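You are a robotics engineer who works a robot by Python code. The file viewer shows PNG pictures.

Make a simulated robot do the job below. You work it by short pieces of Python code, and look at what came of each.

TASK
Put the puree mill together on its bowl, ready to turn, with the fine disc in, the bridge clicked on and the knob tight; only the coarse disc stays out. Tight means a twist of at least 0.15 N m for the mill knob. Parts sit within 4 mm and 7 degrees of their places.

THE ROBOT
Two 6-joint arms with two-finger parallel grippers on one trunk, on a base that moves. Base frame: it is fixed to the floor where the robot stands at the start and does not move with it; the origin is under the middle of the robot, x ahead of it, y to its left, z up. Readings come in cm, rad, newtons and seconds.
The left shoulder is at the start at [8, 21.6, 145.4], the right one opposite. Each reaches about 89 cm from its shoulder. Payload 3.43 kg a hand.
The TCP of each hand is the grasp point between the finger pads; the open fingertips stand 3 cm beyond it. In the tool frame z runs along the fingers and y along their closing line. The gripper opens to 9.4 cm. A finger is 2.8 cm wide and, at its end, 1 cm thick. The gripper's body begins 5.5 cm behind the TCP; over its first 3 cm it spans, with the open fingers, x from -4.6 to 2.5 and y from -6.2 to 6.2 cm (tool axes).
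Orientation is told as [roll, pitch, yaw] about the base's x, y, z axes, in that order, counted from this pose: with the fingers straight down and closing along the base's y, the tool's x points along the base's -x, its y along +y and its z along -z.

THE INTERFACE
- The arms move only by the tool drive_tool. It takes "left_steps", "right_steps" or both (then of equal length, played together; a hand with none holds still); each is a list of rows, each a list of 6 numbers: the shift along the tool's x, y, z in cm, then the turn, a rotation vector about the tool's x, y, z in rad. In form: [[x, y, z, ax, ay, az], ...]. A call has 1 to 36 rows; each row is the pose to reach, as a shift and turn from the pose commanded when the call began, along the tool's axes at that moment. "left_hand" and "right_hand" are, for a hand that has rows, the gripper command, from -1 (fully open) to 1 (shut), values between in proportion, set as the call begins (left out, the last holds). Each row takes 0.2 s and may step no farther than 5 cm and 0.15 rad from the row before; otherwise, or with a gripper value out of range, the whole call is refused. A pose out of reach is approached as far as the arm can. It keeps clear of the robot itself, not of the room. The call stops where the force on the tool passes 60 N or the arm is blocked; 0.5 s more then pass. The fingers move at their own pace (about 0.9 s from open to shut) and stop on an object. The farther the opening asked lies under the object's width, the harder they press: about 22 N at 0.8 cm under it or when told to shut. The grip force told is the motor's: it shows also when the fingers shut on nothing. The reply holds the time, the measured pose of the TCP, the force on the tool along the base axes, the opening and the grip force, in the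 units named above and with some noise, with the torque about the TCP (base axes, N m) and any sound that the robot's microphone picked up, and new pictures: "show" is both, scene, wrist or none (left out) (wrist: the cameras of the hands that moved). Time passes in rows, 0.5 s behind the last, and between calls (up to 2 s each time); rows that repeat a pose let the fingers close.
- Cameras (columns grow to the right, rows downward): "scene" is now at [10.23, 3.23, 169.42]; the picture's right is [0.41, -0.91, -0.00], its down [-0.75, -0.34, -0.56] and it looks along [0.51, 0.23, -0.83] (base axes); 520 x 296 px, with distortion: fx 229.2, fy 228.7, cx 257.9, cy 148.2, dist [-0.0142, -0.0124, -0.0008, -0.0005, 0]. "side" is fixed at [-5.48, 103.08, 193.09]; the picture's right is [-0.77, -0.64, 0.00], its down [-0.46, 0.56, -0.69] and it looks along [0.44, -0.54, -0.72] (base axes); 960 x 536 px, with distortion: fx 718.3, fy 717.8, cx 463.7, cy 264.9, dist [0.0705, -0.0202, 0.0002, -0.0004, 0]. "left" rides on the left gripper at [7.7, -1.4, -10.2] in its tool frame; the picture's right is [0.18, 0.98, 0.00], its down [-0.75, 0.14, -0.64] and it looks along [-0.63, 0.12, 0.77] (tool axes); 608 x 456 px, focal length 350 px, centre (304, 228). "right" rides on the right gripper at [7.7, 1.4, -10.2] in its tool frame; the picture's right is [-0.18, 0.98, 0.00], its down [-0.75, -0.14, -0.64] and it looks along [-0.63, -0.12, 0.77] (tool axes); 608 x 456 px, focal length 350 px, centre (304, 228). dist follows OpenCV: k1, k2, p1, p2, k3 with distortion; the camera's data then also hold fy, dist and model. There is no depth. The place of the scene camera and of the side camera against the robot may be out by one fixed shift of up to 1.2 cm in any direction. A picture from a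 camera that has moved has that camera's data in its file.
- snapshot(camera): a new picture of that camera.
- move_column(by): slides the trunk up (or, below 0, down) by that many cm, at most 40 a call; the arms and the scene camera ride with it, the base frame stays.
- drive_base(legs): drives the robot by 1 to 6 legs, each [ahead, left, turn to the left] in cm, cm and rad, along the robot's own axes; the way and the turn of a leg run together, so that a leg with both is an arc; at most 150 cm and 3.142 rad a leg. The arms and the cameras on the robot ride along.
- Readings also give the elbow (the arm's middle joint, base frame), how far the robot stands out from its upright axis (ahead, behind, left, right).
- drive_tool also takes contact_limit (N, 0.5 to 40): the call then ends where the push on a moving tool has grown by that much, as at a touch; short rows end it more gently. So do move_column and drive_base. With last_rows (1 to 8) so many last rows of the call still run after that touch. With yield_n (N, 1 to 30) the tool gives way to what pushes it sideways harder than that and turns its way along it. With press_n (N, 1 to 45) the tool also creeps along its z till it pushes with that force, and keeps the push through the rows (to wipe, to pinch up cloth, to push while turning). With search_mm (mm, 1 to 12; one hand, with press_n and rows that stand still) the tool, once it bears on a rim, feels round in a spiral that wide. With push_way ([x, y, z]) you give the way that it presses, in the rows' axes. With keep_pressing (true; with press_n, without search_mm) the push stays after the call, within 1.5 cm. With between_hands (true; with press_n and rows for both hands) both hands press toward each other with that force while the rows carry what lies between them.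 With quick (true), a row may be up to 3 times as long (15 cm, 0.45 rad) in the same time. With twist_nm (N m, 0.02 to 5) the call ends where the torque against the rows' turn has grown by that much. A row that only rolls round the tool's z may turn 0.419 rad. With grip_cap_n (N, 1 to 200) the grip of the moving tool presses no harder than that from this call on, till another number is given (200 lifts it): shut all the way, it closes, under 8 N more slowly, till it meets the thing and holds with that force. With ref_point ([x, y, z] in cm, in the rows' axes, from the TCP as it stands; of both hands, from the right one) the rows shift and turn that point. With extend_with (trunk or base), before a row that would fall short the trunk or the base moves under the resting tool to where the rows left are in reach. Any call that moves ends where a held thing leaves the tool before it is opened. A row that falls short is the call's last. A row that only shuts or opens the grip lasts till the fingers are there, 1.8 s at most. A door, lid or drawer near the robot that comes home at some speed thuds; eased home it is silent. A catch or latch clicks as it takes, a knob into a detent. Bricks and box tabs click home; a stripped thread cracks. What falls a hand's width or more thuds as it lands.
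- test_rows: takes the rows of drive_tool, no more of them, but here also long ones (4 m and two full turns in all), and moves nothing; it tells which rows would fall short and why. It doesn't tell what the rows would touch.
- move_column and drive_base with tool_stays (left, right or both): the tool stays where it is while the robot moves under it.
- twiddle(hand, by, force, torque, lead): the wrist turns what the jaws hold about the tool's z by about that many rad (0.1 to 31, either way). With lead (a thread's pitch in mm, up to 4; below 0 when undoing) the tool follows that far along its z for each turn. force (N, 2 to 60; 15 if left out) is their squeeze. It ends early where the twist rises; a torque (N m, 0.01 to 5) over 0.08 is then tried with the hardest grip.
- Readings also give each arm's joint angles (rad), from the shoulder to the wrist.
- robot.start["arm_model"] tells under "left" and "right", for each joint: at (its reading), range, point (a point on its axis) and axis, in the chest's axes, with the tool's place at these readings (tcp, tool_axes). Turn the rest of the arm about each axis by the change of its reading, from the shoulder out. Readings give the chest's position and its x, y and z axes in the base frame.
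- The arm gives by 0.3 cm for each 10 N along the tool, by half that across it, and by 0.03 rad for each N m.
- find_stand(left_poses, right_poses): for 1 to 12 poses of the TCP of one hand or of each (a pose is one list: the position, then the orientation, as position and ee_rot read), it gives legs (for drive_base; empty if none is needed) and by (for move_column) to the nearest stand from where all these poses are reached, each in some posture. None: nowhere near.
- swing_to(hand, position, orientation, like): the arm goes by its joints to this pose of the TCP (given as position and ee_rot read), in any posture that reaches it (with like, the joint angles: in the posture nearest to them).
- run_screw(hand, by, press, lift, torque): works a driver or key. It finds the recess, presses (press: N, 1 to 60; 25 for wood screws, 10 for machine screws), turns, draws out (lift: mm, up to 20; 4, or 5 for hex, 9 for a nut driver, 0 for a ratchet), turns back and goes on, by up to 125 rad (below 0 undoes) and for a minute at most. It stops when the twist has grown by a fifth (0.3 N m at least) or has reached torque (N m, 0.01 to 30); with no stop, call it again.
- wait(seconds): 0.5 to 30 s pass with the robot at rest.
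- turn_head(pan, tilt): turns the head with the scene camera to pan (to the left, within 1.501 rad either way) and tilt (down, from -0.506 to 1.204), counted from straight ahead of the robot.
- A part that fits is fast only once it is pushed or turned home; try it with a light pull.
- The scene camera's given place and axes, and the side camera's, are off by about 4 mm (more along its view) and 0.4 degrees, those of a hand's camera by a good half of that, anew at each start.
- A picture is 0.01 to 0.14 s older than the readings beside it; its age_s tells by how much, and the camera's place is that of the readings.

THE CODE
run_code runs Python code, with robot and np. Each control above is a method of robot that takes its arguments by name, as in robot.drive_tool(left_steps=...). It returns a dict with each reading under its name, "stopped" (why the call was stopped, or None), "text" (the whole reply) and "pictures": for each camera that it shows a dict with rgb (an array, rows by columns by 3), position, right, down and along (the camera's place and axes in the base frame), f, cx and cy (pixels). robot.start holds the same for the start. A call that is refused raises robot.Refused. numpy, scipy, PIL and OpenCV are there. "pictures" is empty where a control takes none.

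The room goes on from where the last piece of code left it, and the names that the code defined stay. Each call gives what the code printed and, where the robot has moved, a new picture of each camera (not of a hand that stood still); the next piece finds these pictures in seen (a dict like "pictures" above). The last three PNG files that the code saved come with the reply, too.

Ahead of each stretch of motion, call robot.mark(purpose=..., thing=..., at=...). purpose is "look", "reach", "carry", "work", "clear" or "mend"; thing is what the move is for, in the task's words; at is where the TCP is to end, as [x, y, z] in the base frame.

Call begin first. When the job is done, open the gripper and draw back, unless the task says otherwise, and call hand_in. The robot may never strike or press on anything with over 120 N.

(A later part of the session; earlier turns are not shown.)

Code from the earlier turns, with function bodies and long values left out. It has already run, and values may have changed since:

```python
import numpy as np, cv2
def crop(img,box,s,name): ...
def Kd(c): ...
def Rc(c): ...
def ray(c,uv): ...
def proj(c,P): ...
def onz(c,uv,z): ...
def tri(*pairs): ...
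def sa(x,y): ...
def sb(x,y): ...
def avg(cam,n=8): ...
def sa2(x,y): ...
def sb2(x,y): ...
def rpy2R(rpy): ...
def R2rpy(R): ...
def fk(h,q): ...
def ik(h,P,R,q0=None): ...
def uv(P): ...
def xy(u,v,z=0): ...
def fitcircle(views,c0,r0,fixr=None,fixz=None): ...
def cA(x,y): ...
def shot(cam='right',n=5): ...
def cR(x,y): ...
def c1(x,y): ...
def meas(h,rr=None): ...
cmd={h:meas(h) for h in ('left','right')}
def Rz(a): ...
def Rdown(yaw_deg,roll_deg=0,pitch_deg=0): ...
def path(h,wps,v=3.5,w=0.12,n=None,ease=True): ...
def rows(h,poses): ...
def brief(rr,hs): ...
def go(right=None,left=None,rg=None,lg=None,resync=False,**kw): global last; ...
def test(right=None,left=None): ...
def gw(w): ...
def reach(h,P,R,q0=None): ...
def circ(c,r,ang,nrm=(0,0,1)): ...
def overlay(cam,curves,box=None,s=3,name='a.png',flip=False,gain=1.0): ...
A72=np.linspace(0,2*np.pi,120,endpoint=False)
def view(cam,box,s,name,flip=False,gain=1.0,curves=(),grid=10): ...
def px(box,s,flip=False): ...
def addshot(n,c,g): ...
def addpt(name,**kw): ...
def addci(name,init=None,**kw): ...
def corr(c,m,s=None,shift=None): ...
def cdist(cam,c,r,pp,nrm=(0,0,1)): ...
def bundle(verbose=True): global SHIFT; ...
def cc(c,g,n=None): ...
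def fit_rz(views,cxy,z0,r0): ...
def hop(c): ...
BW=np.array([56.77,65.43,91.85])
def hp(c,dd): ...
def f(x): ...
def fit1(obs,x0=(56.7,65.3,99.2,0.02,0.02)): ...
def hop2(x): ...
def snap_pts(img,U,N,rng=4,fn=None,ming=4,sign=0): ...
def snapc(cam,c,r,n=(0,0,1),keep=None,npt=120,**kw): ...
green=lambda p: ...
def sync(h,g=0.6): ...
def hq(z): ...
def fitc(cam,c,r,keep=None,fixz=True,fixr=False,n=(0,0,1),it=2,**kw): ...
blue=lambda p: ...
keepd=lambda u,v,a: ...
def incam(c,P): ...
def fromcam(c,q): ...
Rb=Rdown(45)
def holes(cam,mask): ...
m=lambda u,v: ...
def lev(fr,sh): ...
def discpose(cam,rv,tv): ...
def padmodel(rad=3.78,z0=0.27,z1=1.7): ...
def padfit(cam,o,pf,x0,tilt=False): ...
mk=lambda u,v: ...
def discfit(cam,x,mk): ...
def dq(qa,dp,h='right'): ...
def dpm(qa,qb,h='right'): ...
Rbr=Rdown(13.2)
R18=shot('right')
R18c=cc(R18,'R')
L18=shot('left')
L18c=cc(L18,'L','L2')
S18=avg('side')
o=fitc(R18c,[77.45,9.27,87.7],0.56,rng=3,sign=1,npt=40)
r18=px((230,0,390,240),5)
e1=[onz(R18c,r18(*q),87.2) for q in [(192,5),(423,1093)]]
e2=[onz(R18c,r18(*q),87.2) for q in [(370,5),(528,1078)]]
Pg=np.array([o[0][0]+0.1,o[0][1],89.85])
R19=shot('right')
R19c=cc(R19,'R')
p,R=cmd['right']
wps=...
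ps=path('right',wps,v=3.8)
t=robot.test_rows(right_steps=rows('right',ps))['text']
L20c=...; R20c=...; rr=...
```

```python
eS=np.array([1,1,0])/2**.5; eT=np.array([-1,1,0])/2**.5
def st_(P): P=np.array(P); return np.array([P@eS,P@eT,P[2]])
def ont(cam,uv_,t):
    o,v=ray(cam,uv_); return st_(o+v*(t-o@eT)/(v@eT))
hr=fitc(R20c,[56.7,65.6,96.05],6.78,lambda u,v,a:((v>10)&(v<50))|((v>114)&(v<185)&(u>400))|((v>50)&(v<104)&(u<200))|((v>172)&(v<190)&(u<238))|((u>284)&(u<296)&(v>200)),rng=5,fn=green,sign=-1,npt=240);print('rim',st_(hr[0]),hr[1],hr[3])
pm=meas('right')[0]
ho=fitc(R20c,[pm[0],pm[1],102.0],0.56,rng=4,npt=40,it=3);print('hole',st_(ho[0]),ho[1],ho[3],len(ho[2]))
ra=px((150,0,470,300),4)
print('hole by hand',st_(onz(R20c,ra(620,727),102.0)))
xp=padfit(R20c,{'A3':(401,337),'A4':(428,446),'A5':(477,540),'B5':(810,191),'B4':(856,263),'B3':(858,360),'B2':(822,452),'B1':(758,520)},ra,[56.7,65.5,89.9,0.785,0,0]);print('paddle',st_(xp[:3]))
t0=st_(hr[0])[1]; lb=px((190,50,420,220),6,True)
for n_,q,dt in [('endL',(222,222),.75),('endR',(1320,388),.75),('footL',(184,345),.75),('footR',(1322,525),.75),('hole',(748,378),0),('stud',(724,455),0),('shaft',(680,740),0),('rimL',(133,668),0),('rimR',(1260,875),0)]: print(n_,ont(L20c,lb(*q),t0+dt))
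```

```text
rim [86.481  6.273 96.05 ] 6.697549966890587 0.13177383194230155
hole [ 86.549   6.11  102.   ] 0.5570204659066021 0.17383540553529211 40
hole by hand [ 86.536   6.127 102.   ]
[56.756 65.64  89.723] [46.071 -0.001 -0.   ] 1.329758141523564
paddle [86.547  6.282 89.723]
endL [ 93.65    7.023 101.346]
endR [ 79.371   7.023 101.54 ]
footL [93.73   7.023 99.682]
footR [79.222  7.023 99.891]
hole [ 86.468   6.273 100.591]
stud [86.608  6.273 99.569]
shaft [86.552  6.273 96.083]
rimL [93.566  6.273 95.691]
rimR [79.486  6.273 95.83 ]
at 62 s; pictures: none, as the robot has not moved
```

```python
p,R=cmd['right']; d=0.16*eT+0.08*eS
ps=[(p+d*min(1,dz/0.5)+[0,0,-dz],R) for dz in (0.3,0.7,1.1,1.5,1.9,2.25,2.55,2.8,3.0)]
rr=go(ps,contact_limit=3)
def bridgecheck(nm=True):
    global Rk,Lk
    Rk=cc(shot('right'),'R');Lk=cc(shot('left'),'L','L2')
    view(Rk,(120,0,500,300),3,'a.png',gain=1.3)
    view(Lk,(190,50,420,190),6,'b.png',flip=True,curves=[86.53*eS+6.27*eT+np.outer(np.arange(96,104,0.5),[0,0,1])])
bridgecheck()
```

```text
stopped: None t 64.1 chest z 150.59
right [56.84, 65.77, 100.99] [ 0.    0.06 44.63] F [-0.8, -0.7, 0.5] T [0.01, -0.01, 0.01] w 2.29 22.0 q [-0.716, 0.592, 0.0, 1.063, 0.0, -1.656, 0.166]
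>> right joints allow a turn about the tool's z of: [2.793, -3.142]
at 64 s; pictures: scene, right, side, a.png, b.png
```

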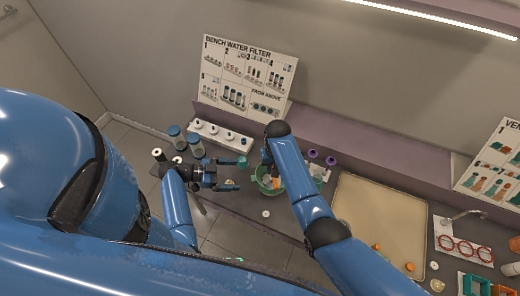

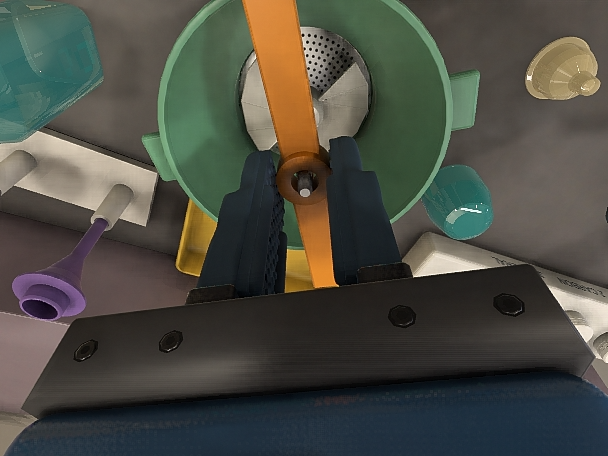

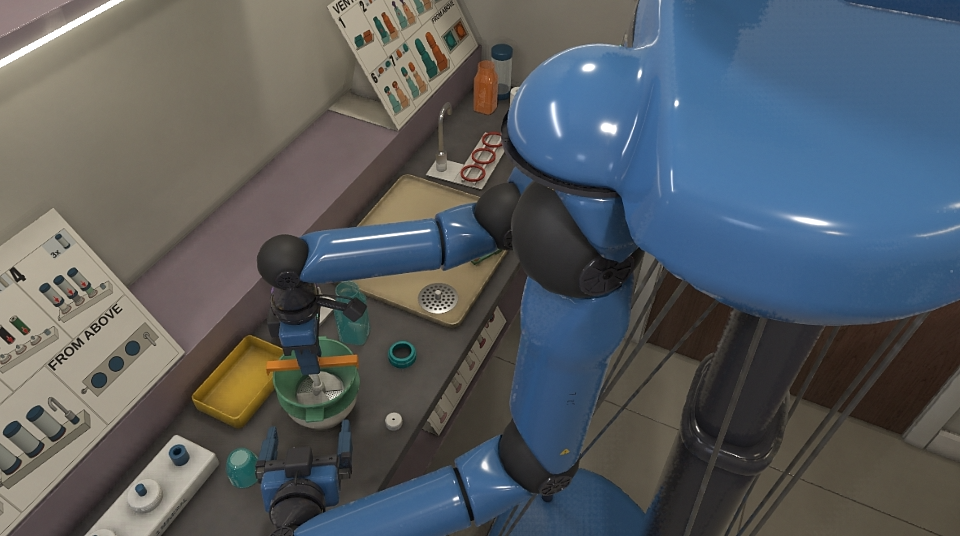

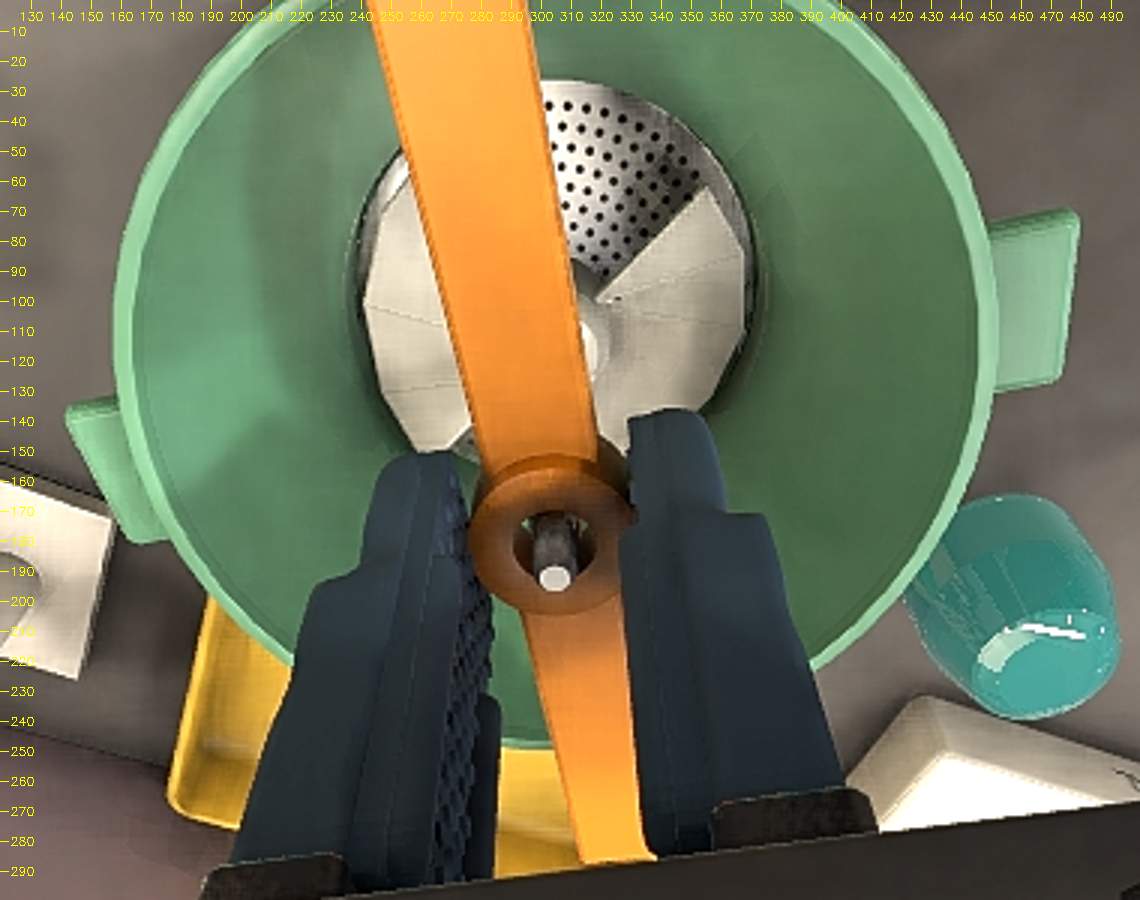

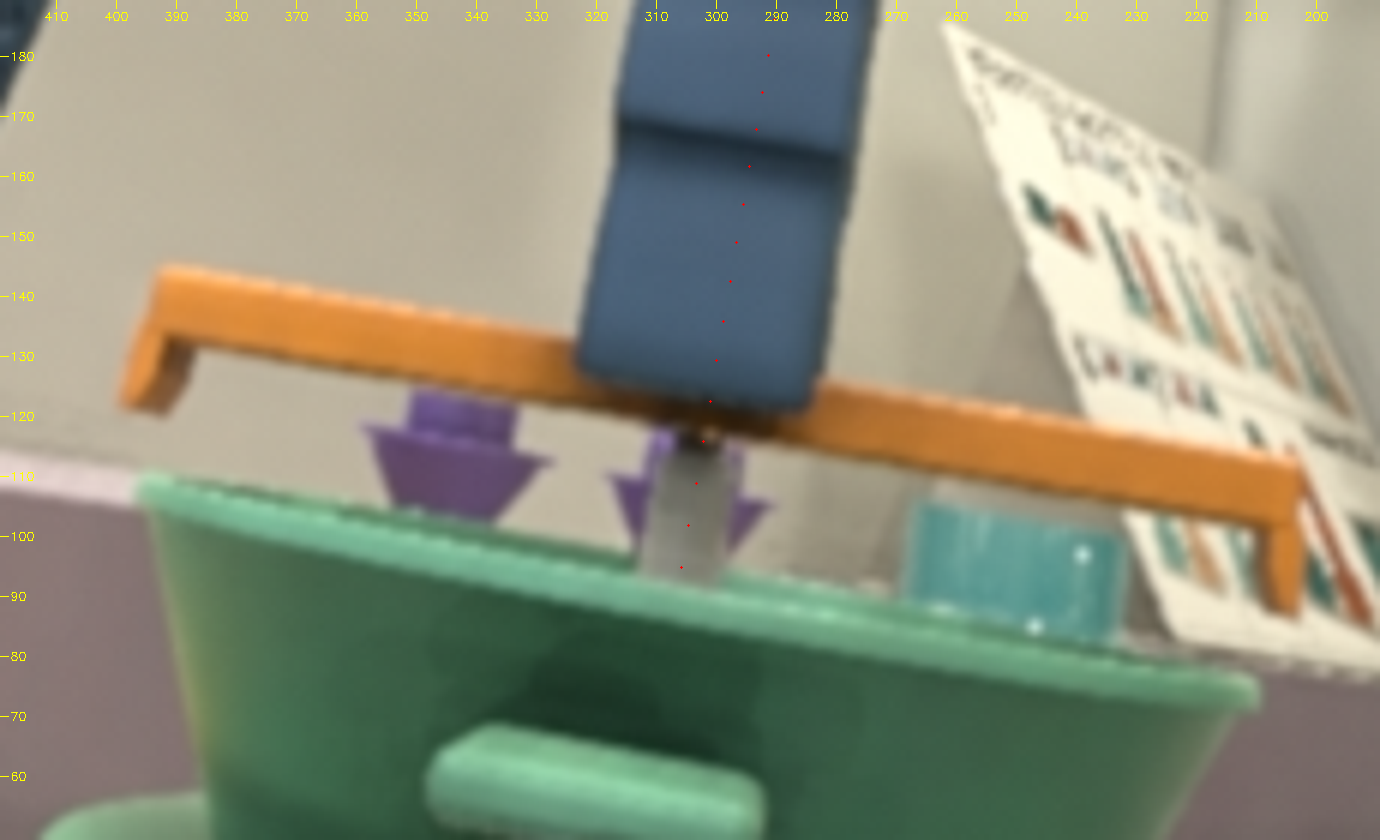

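```python
lb=px((190,50,420,190),6,True)
for n_,q,dt in [('endL',(159,268),.75),('endR',(1300,462),.75),('footL',(119,405),.75),('footR',(1298,612),.75),('rimL',(133,487),0),('rimR',(1260,693),0)]: print(n_,ont(Lk,lb(*q),t0+dt))
p,R=cmd['right']
ps=[(p+[0,0,-dz],R) for dz in (0.25,0.5,0.7,0.9,1.1,1.3,1.45,1.6,1.75,1.9)]
robot.mark(purpose='work',thing='bridge',at=[56.8,65.7,99.2])
rr=go(ps,contact_limit=5)
bridgecheck()
```

```text
endL [93.717  7.023 98.347]
endR [79.382  7.023 98.486]
footL [93.773  7.023 96.629]
footR [79.273  7.023 96.814]
rimL [93.58   6.273 95.696]
rimR [79.494  6.273 95.848]
stopped: stopped in row 10 (right hand): the force on the tool changed by as much as was asked; the commanded pose now lies on the row's line, as far along as the tool got t 66.7 chest z 150.59
right [56.95, 65.72, 99.5] [-0.11  0.29 44.69] F [-0.9, -2.2, -1.5] T [-0.06, -0.03, -0.04] w 2.29 21.8 q [-0.716, 0.599, 0.0, 1.0, 0.0, -1.604, 0.166]
>> right joints allow a turn about the tool's z of: [2.793, -3.142]
>> heard: snap
>> stopped in row 10 (right hand): the force on the tool changed by as much as was asked; the commanded pose now lies on the row's line, as far along as the tool got
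at 67 s; pictures: scene, right, side, a.png, b.png
```

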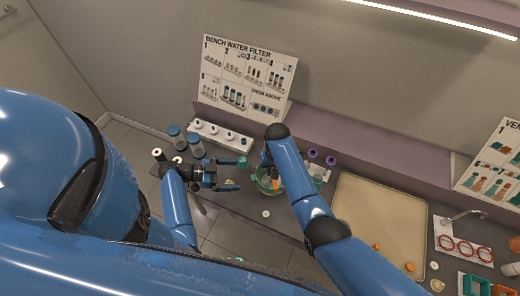

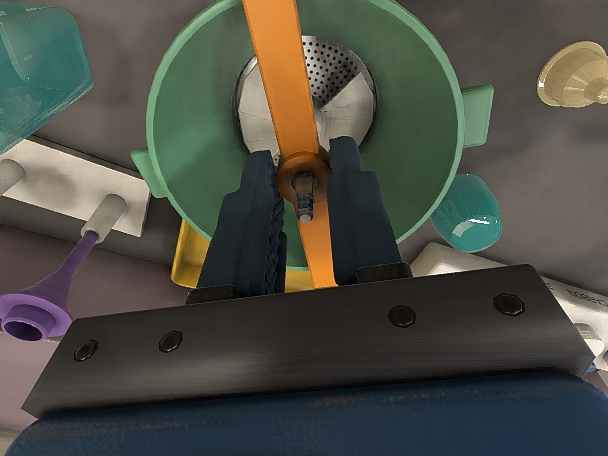

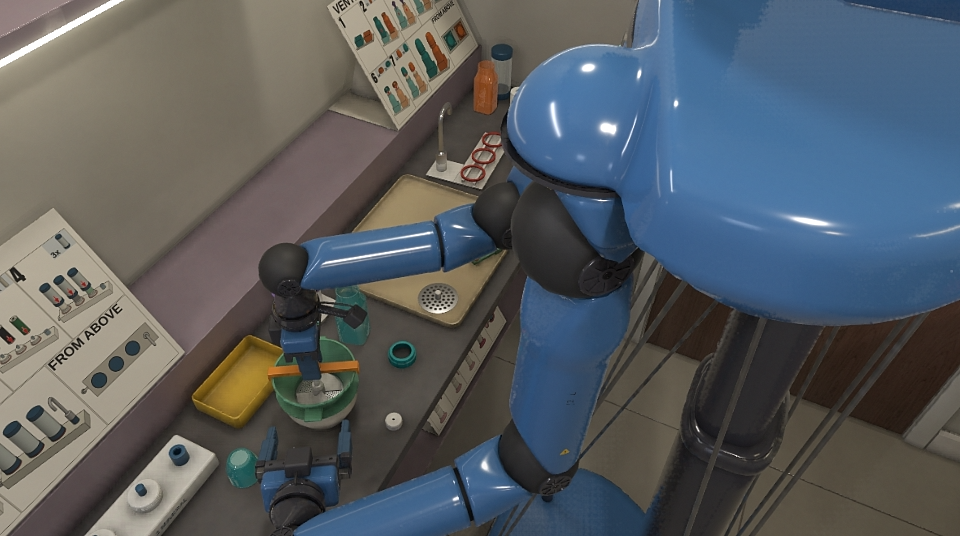

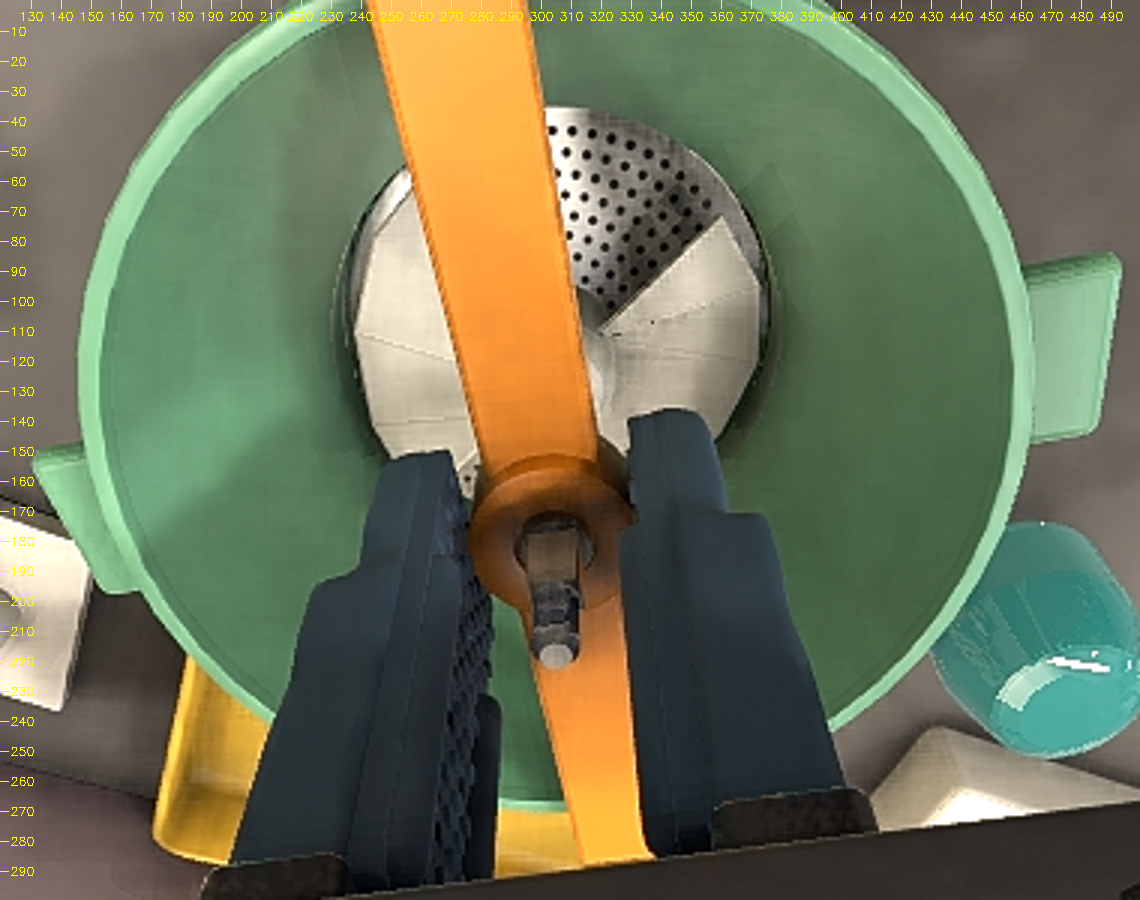

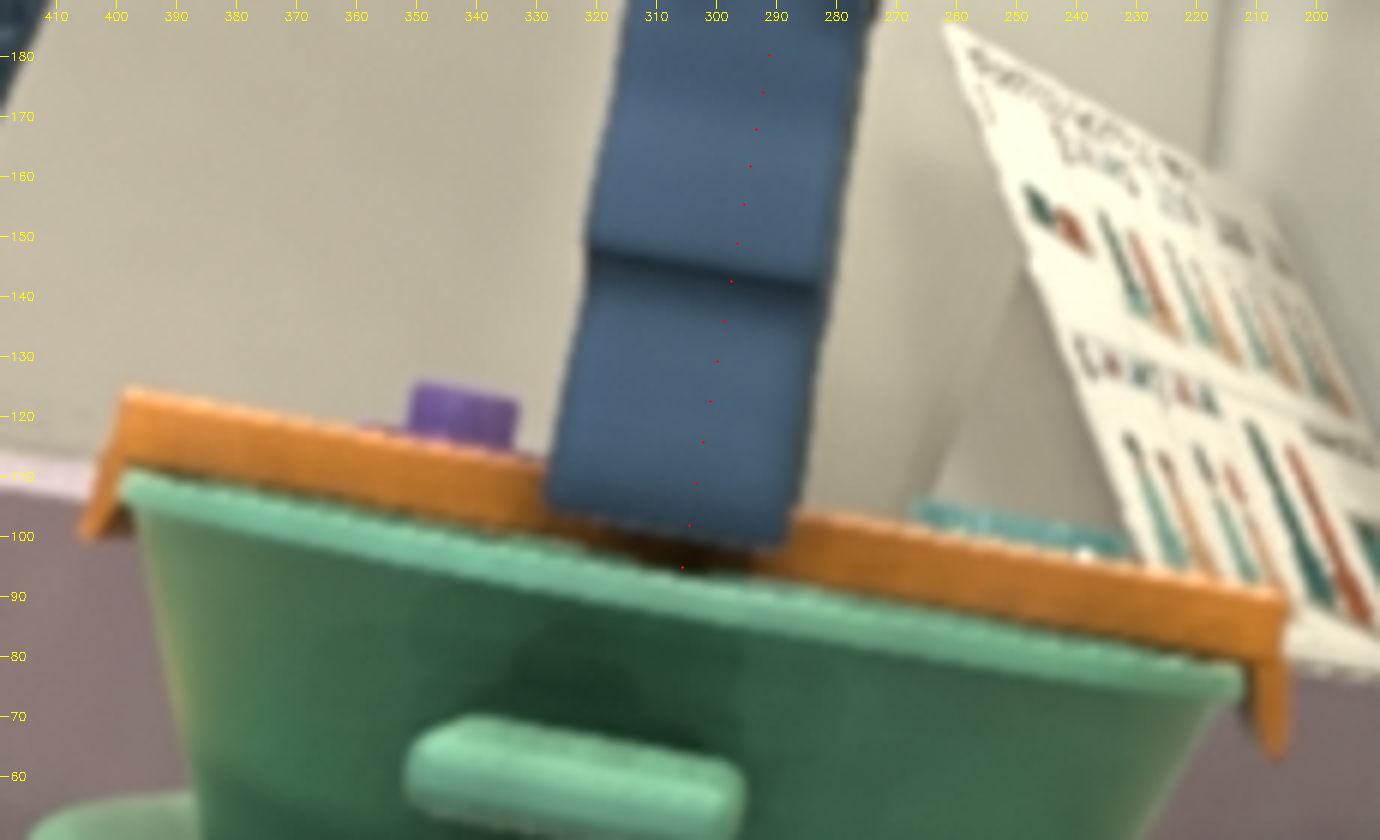

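```python
for n_,q,dt in [('endL',(126,390),.75),('endR',(1288,597),.75),('rimL',(117,485),0),('rimR',(1243,682),0)]: print(n_,ont(Lk,lb(*q),t0+dt))
view(Lk,(190,0,450,130),5,'a.png',flip=True)
view(L18c,(190,0,450,130),5,'b.png',flip=True)
Sk=cc(avg('side'),'S')
view(Sk,(260,335,370,435),9,'c.png',curves=[circ(BW,6.1,A72)])
```

```text
endL [93.745  7.023 96.819]
endR [79.411  7.023 96.957]
rimL [93.802  6.273 95.684]
rimR [79.712  6.273 95.932]
at 67 s; pictures: a.png, b.png, c.png
```

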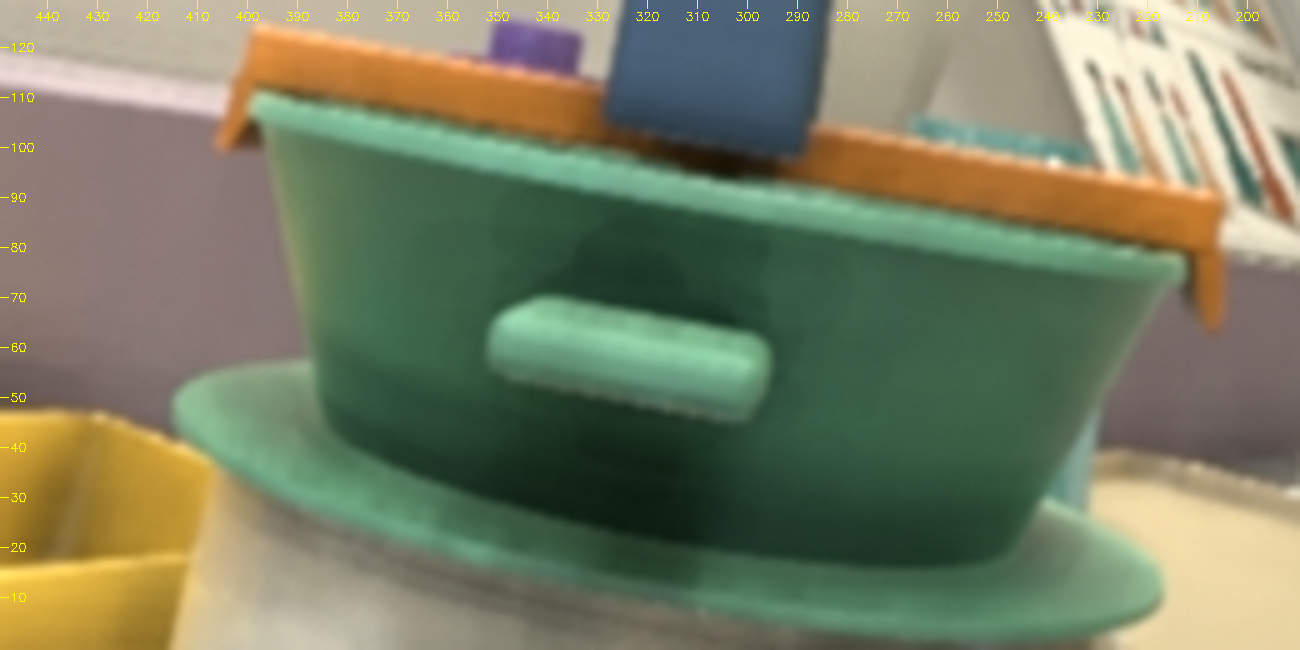

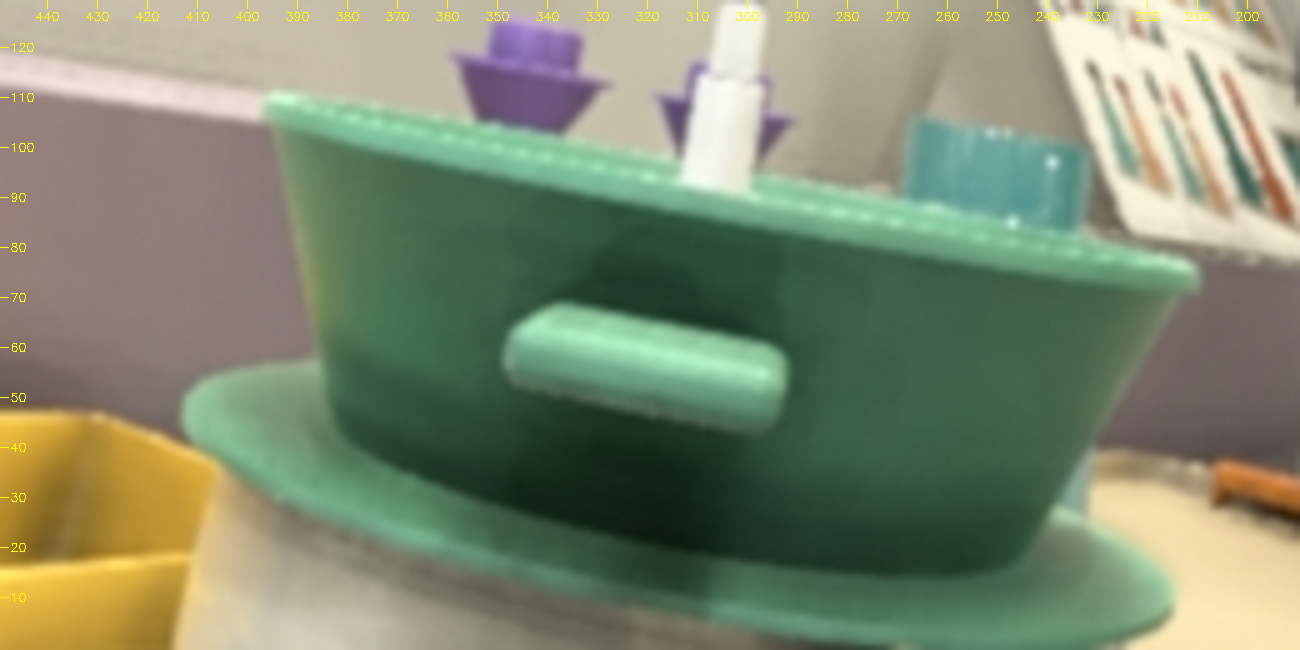

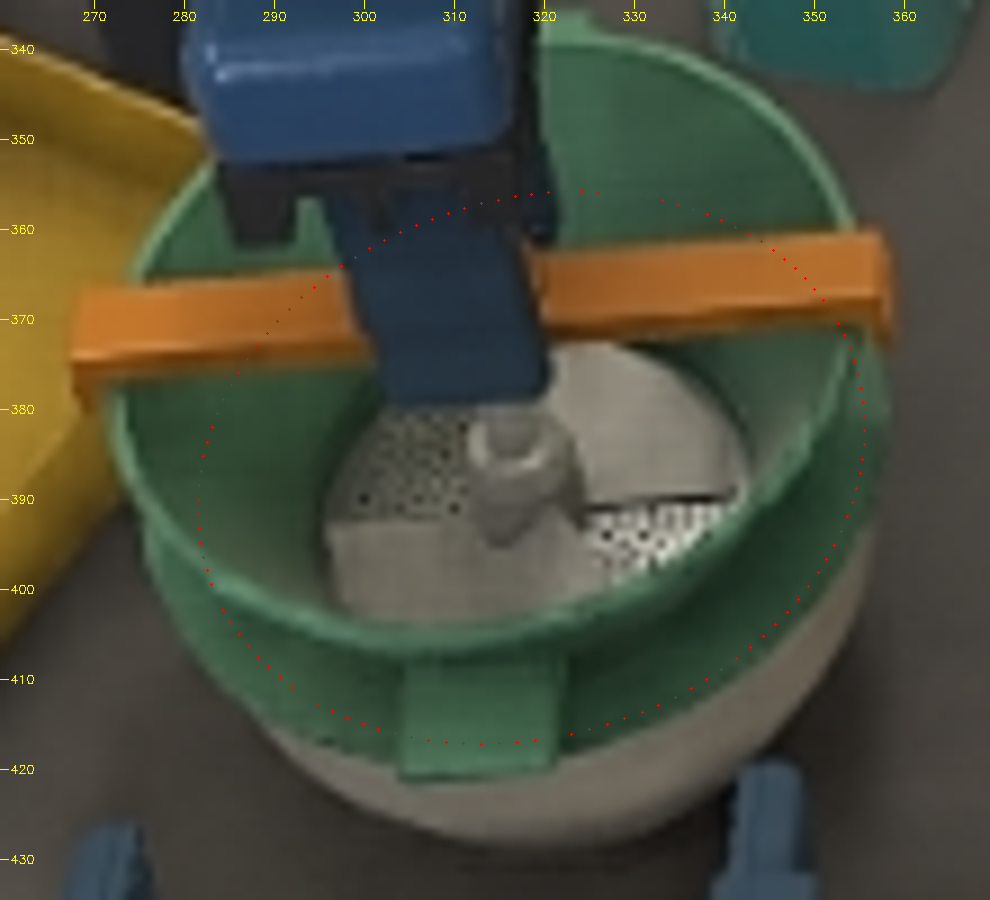

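```python
pm=meas('right')[0]
hr=fitc(Rk,[56.8,65.7,96.1],6.7,lambda u,v,a:((v>15)&(v<75))|((v>155)&(v<235)&(u>400))|((v>50)&(v<140)&(u<200))|((v>205)&(v<235)&(u<208))|((u>288)&(u<305)&(v>240)),rng=6,fn=green,sign=-1,npt=240);print('rim',st_(hr[0]),hr[1],hr[3])
qH=incam(R20c,ho[0]);print('hole',st_(fromcam(Rk,qH)))
view(Rk,(255,135,355,235),10,'a.png',gain=1.6,curves=[circ(fromcam(Rk,qH),0.56,A72[::3])])
view(Lk,(370,85,420,135),16,'b.png',flip=True)
view(Lk,(190,55,240,105),16,'c.png',flip=True)
```

```text
rim [86.684  6.308 96.1  ] 6.7880145454313325 0.17745514175171279
hole [86.559  6.312 97.712]
at 67 s; pictures: a.png, b.png, c.png
```

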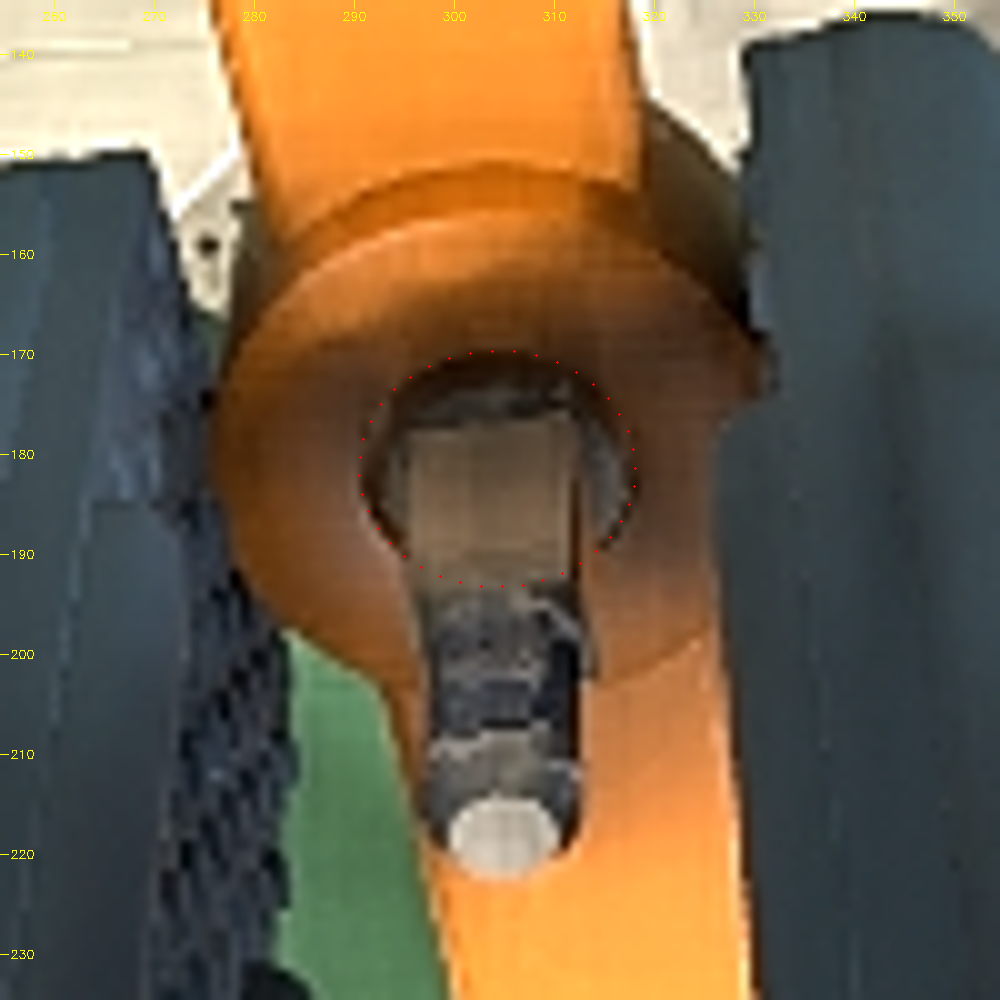

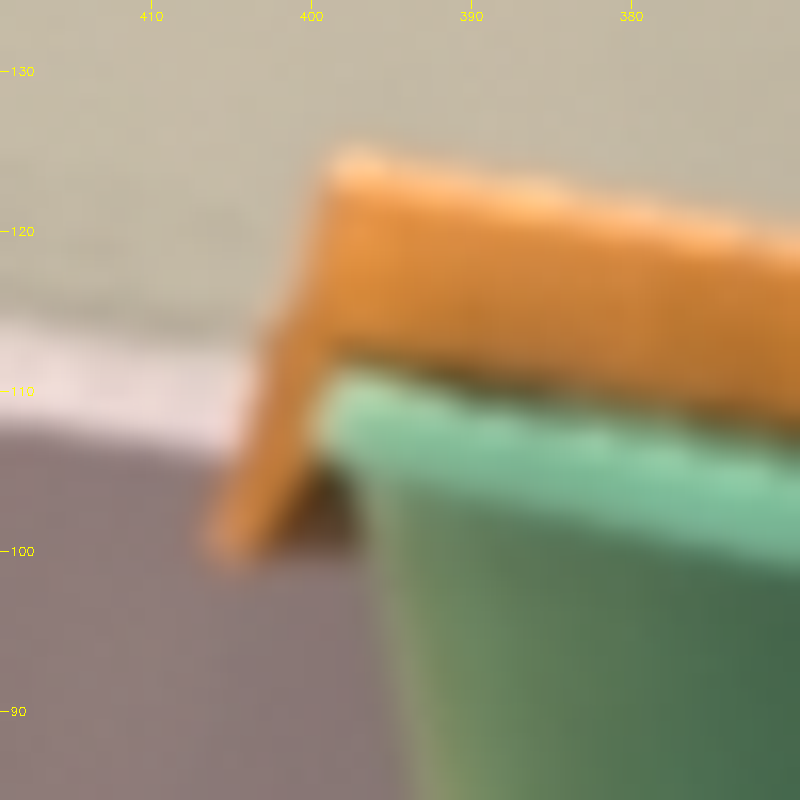

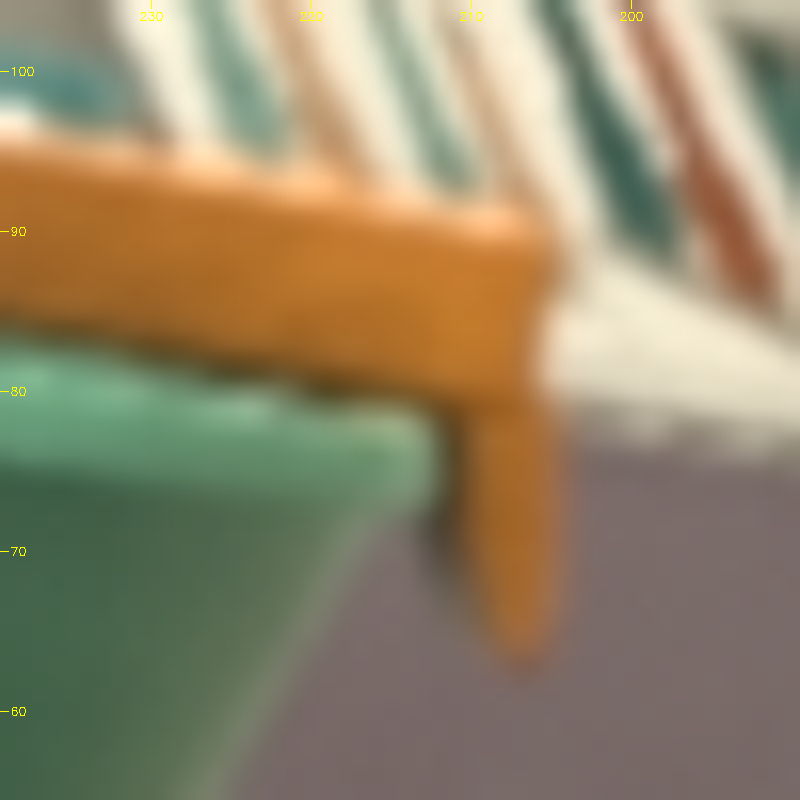

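```python
p,R=cmd['right']; d=-0.12*eS
ps=[(p+d*min(1,dz/0.15)+[0,0,-dz],R) for dz in (0.12,0.24,0.36,0.48,0.6,0.7)]
rr=go(ps,contact_limit=12)
bridgecheck()
view(Lk,(190,0,450,130),5,'b.png',flip=True)
```

```text
stopped: stopped in row 6 (right hand): the force on the tool changed by as much as was asked; the commanded pose now lies on the row's line, as far along as the tool got t 68.6 chest z 150.58
right [56.81, 65.75, 99.46] [-0.17 -0.17 44.81] F [1.6, 0.9, 1.5] T [0.02, -0.03, -0.03] w 2.29 22.7 q [-0.719, 0.592, 0.0, 1.014, -0.003, -1.602, 0.168]
>> right joints allow a turn about the tool's z of: [2.793, -3.142]
>> stopped in row 6 (right hand): the force on the tool changed by as much as was asked; the commanded pose now lies on the row's line, as far along as the tool got
at 69 s; pictures: scene, side, a.png, b.png
```

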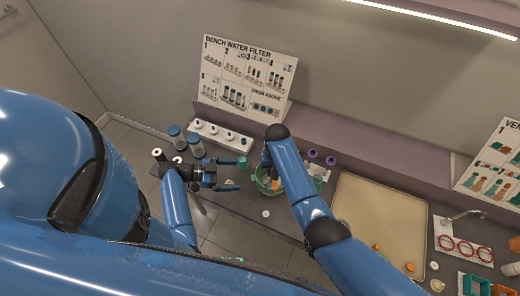

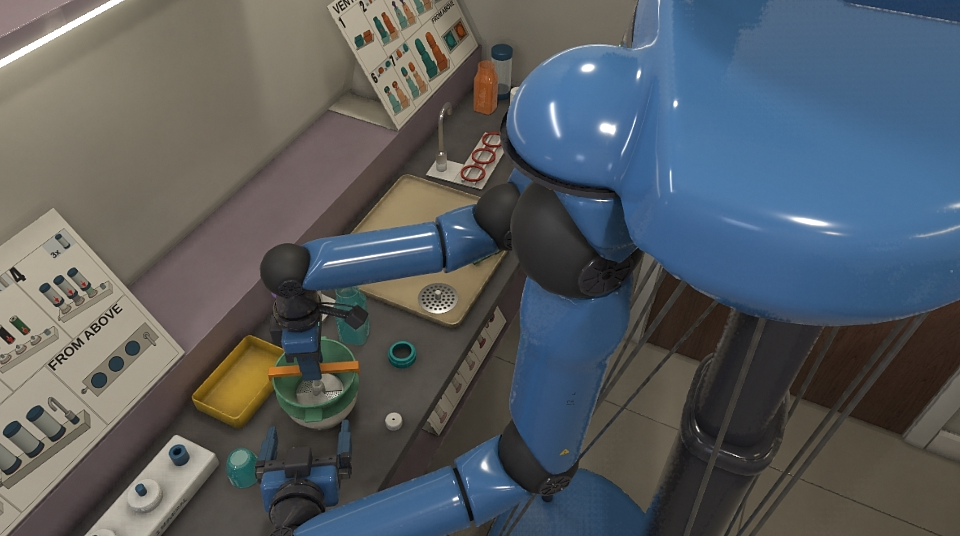

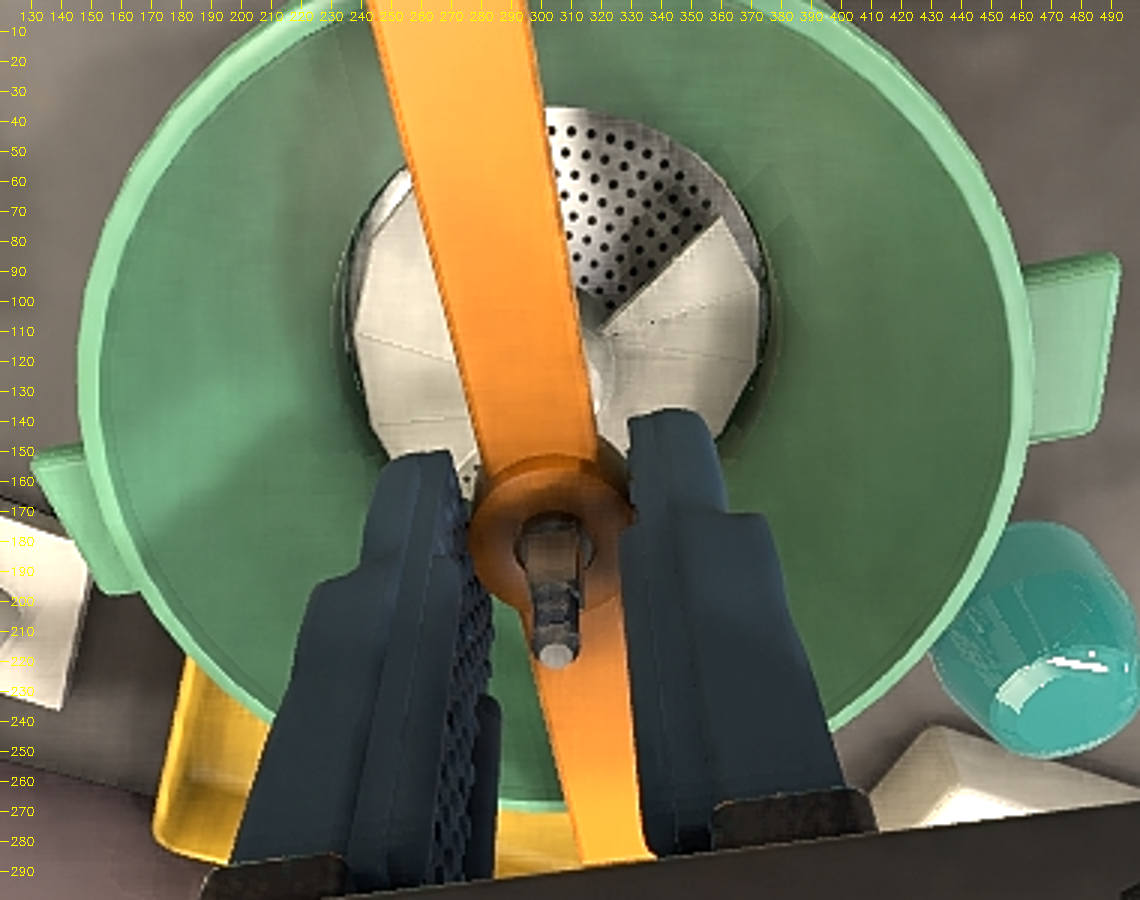

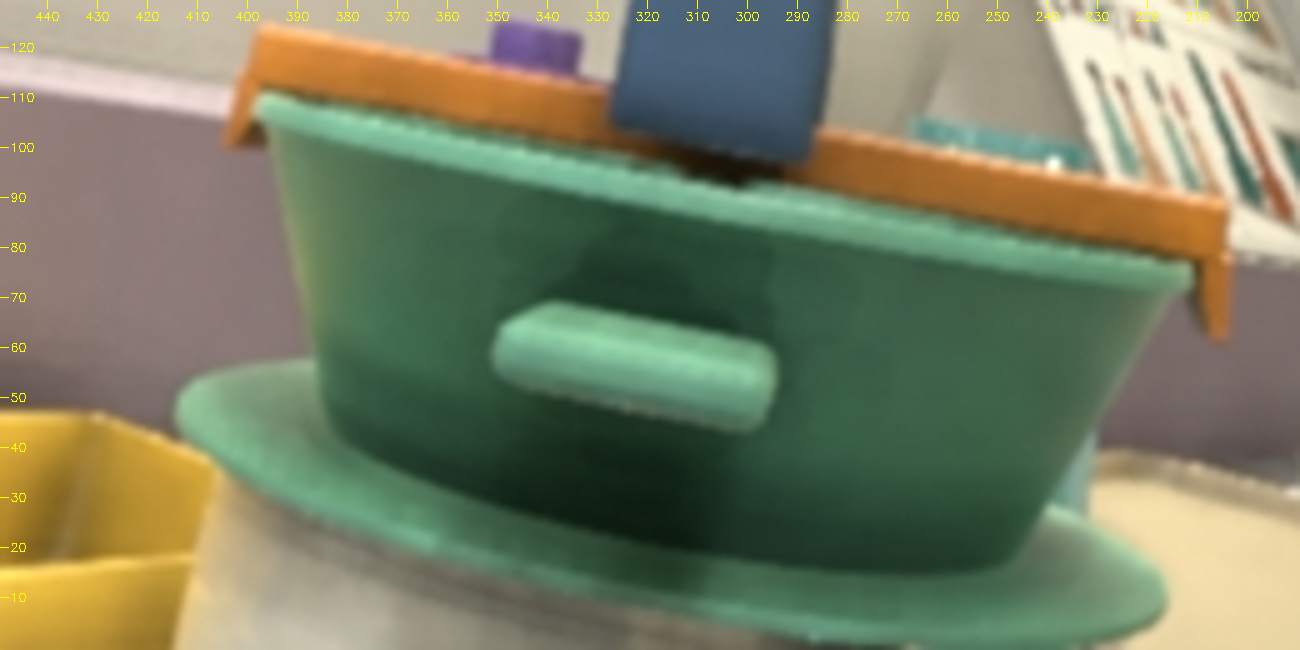

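```python
p,R=cmd['right']
rr=go([(p+[0,0,0.25],R),(p+[0,0,0.45],R)])
bridgecheck()
view(Lk,(190,0,450,130),5,'b.png',flip=True)
```

```text
stopped: None t 69.3 chest z 150.59
right [56.76, 65.48, 99.88] [-0.17 -0.17 44.81] F [-0.2, 0.3, -1.9] T [0.01, 0.0, 0.01] w 2.29 22.1 q [-0.717, 0.583, 0.0, 1.037, -0.003, -1.62, 0.168]
>> right joints allow a turn about the tool's z of: [2.793, -3.142]
at 69 s; pictures: scene, right, side, a.png, b.png
```

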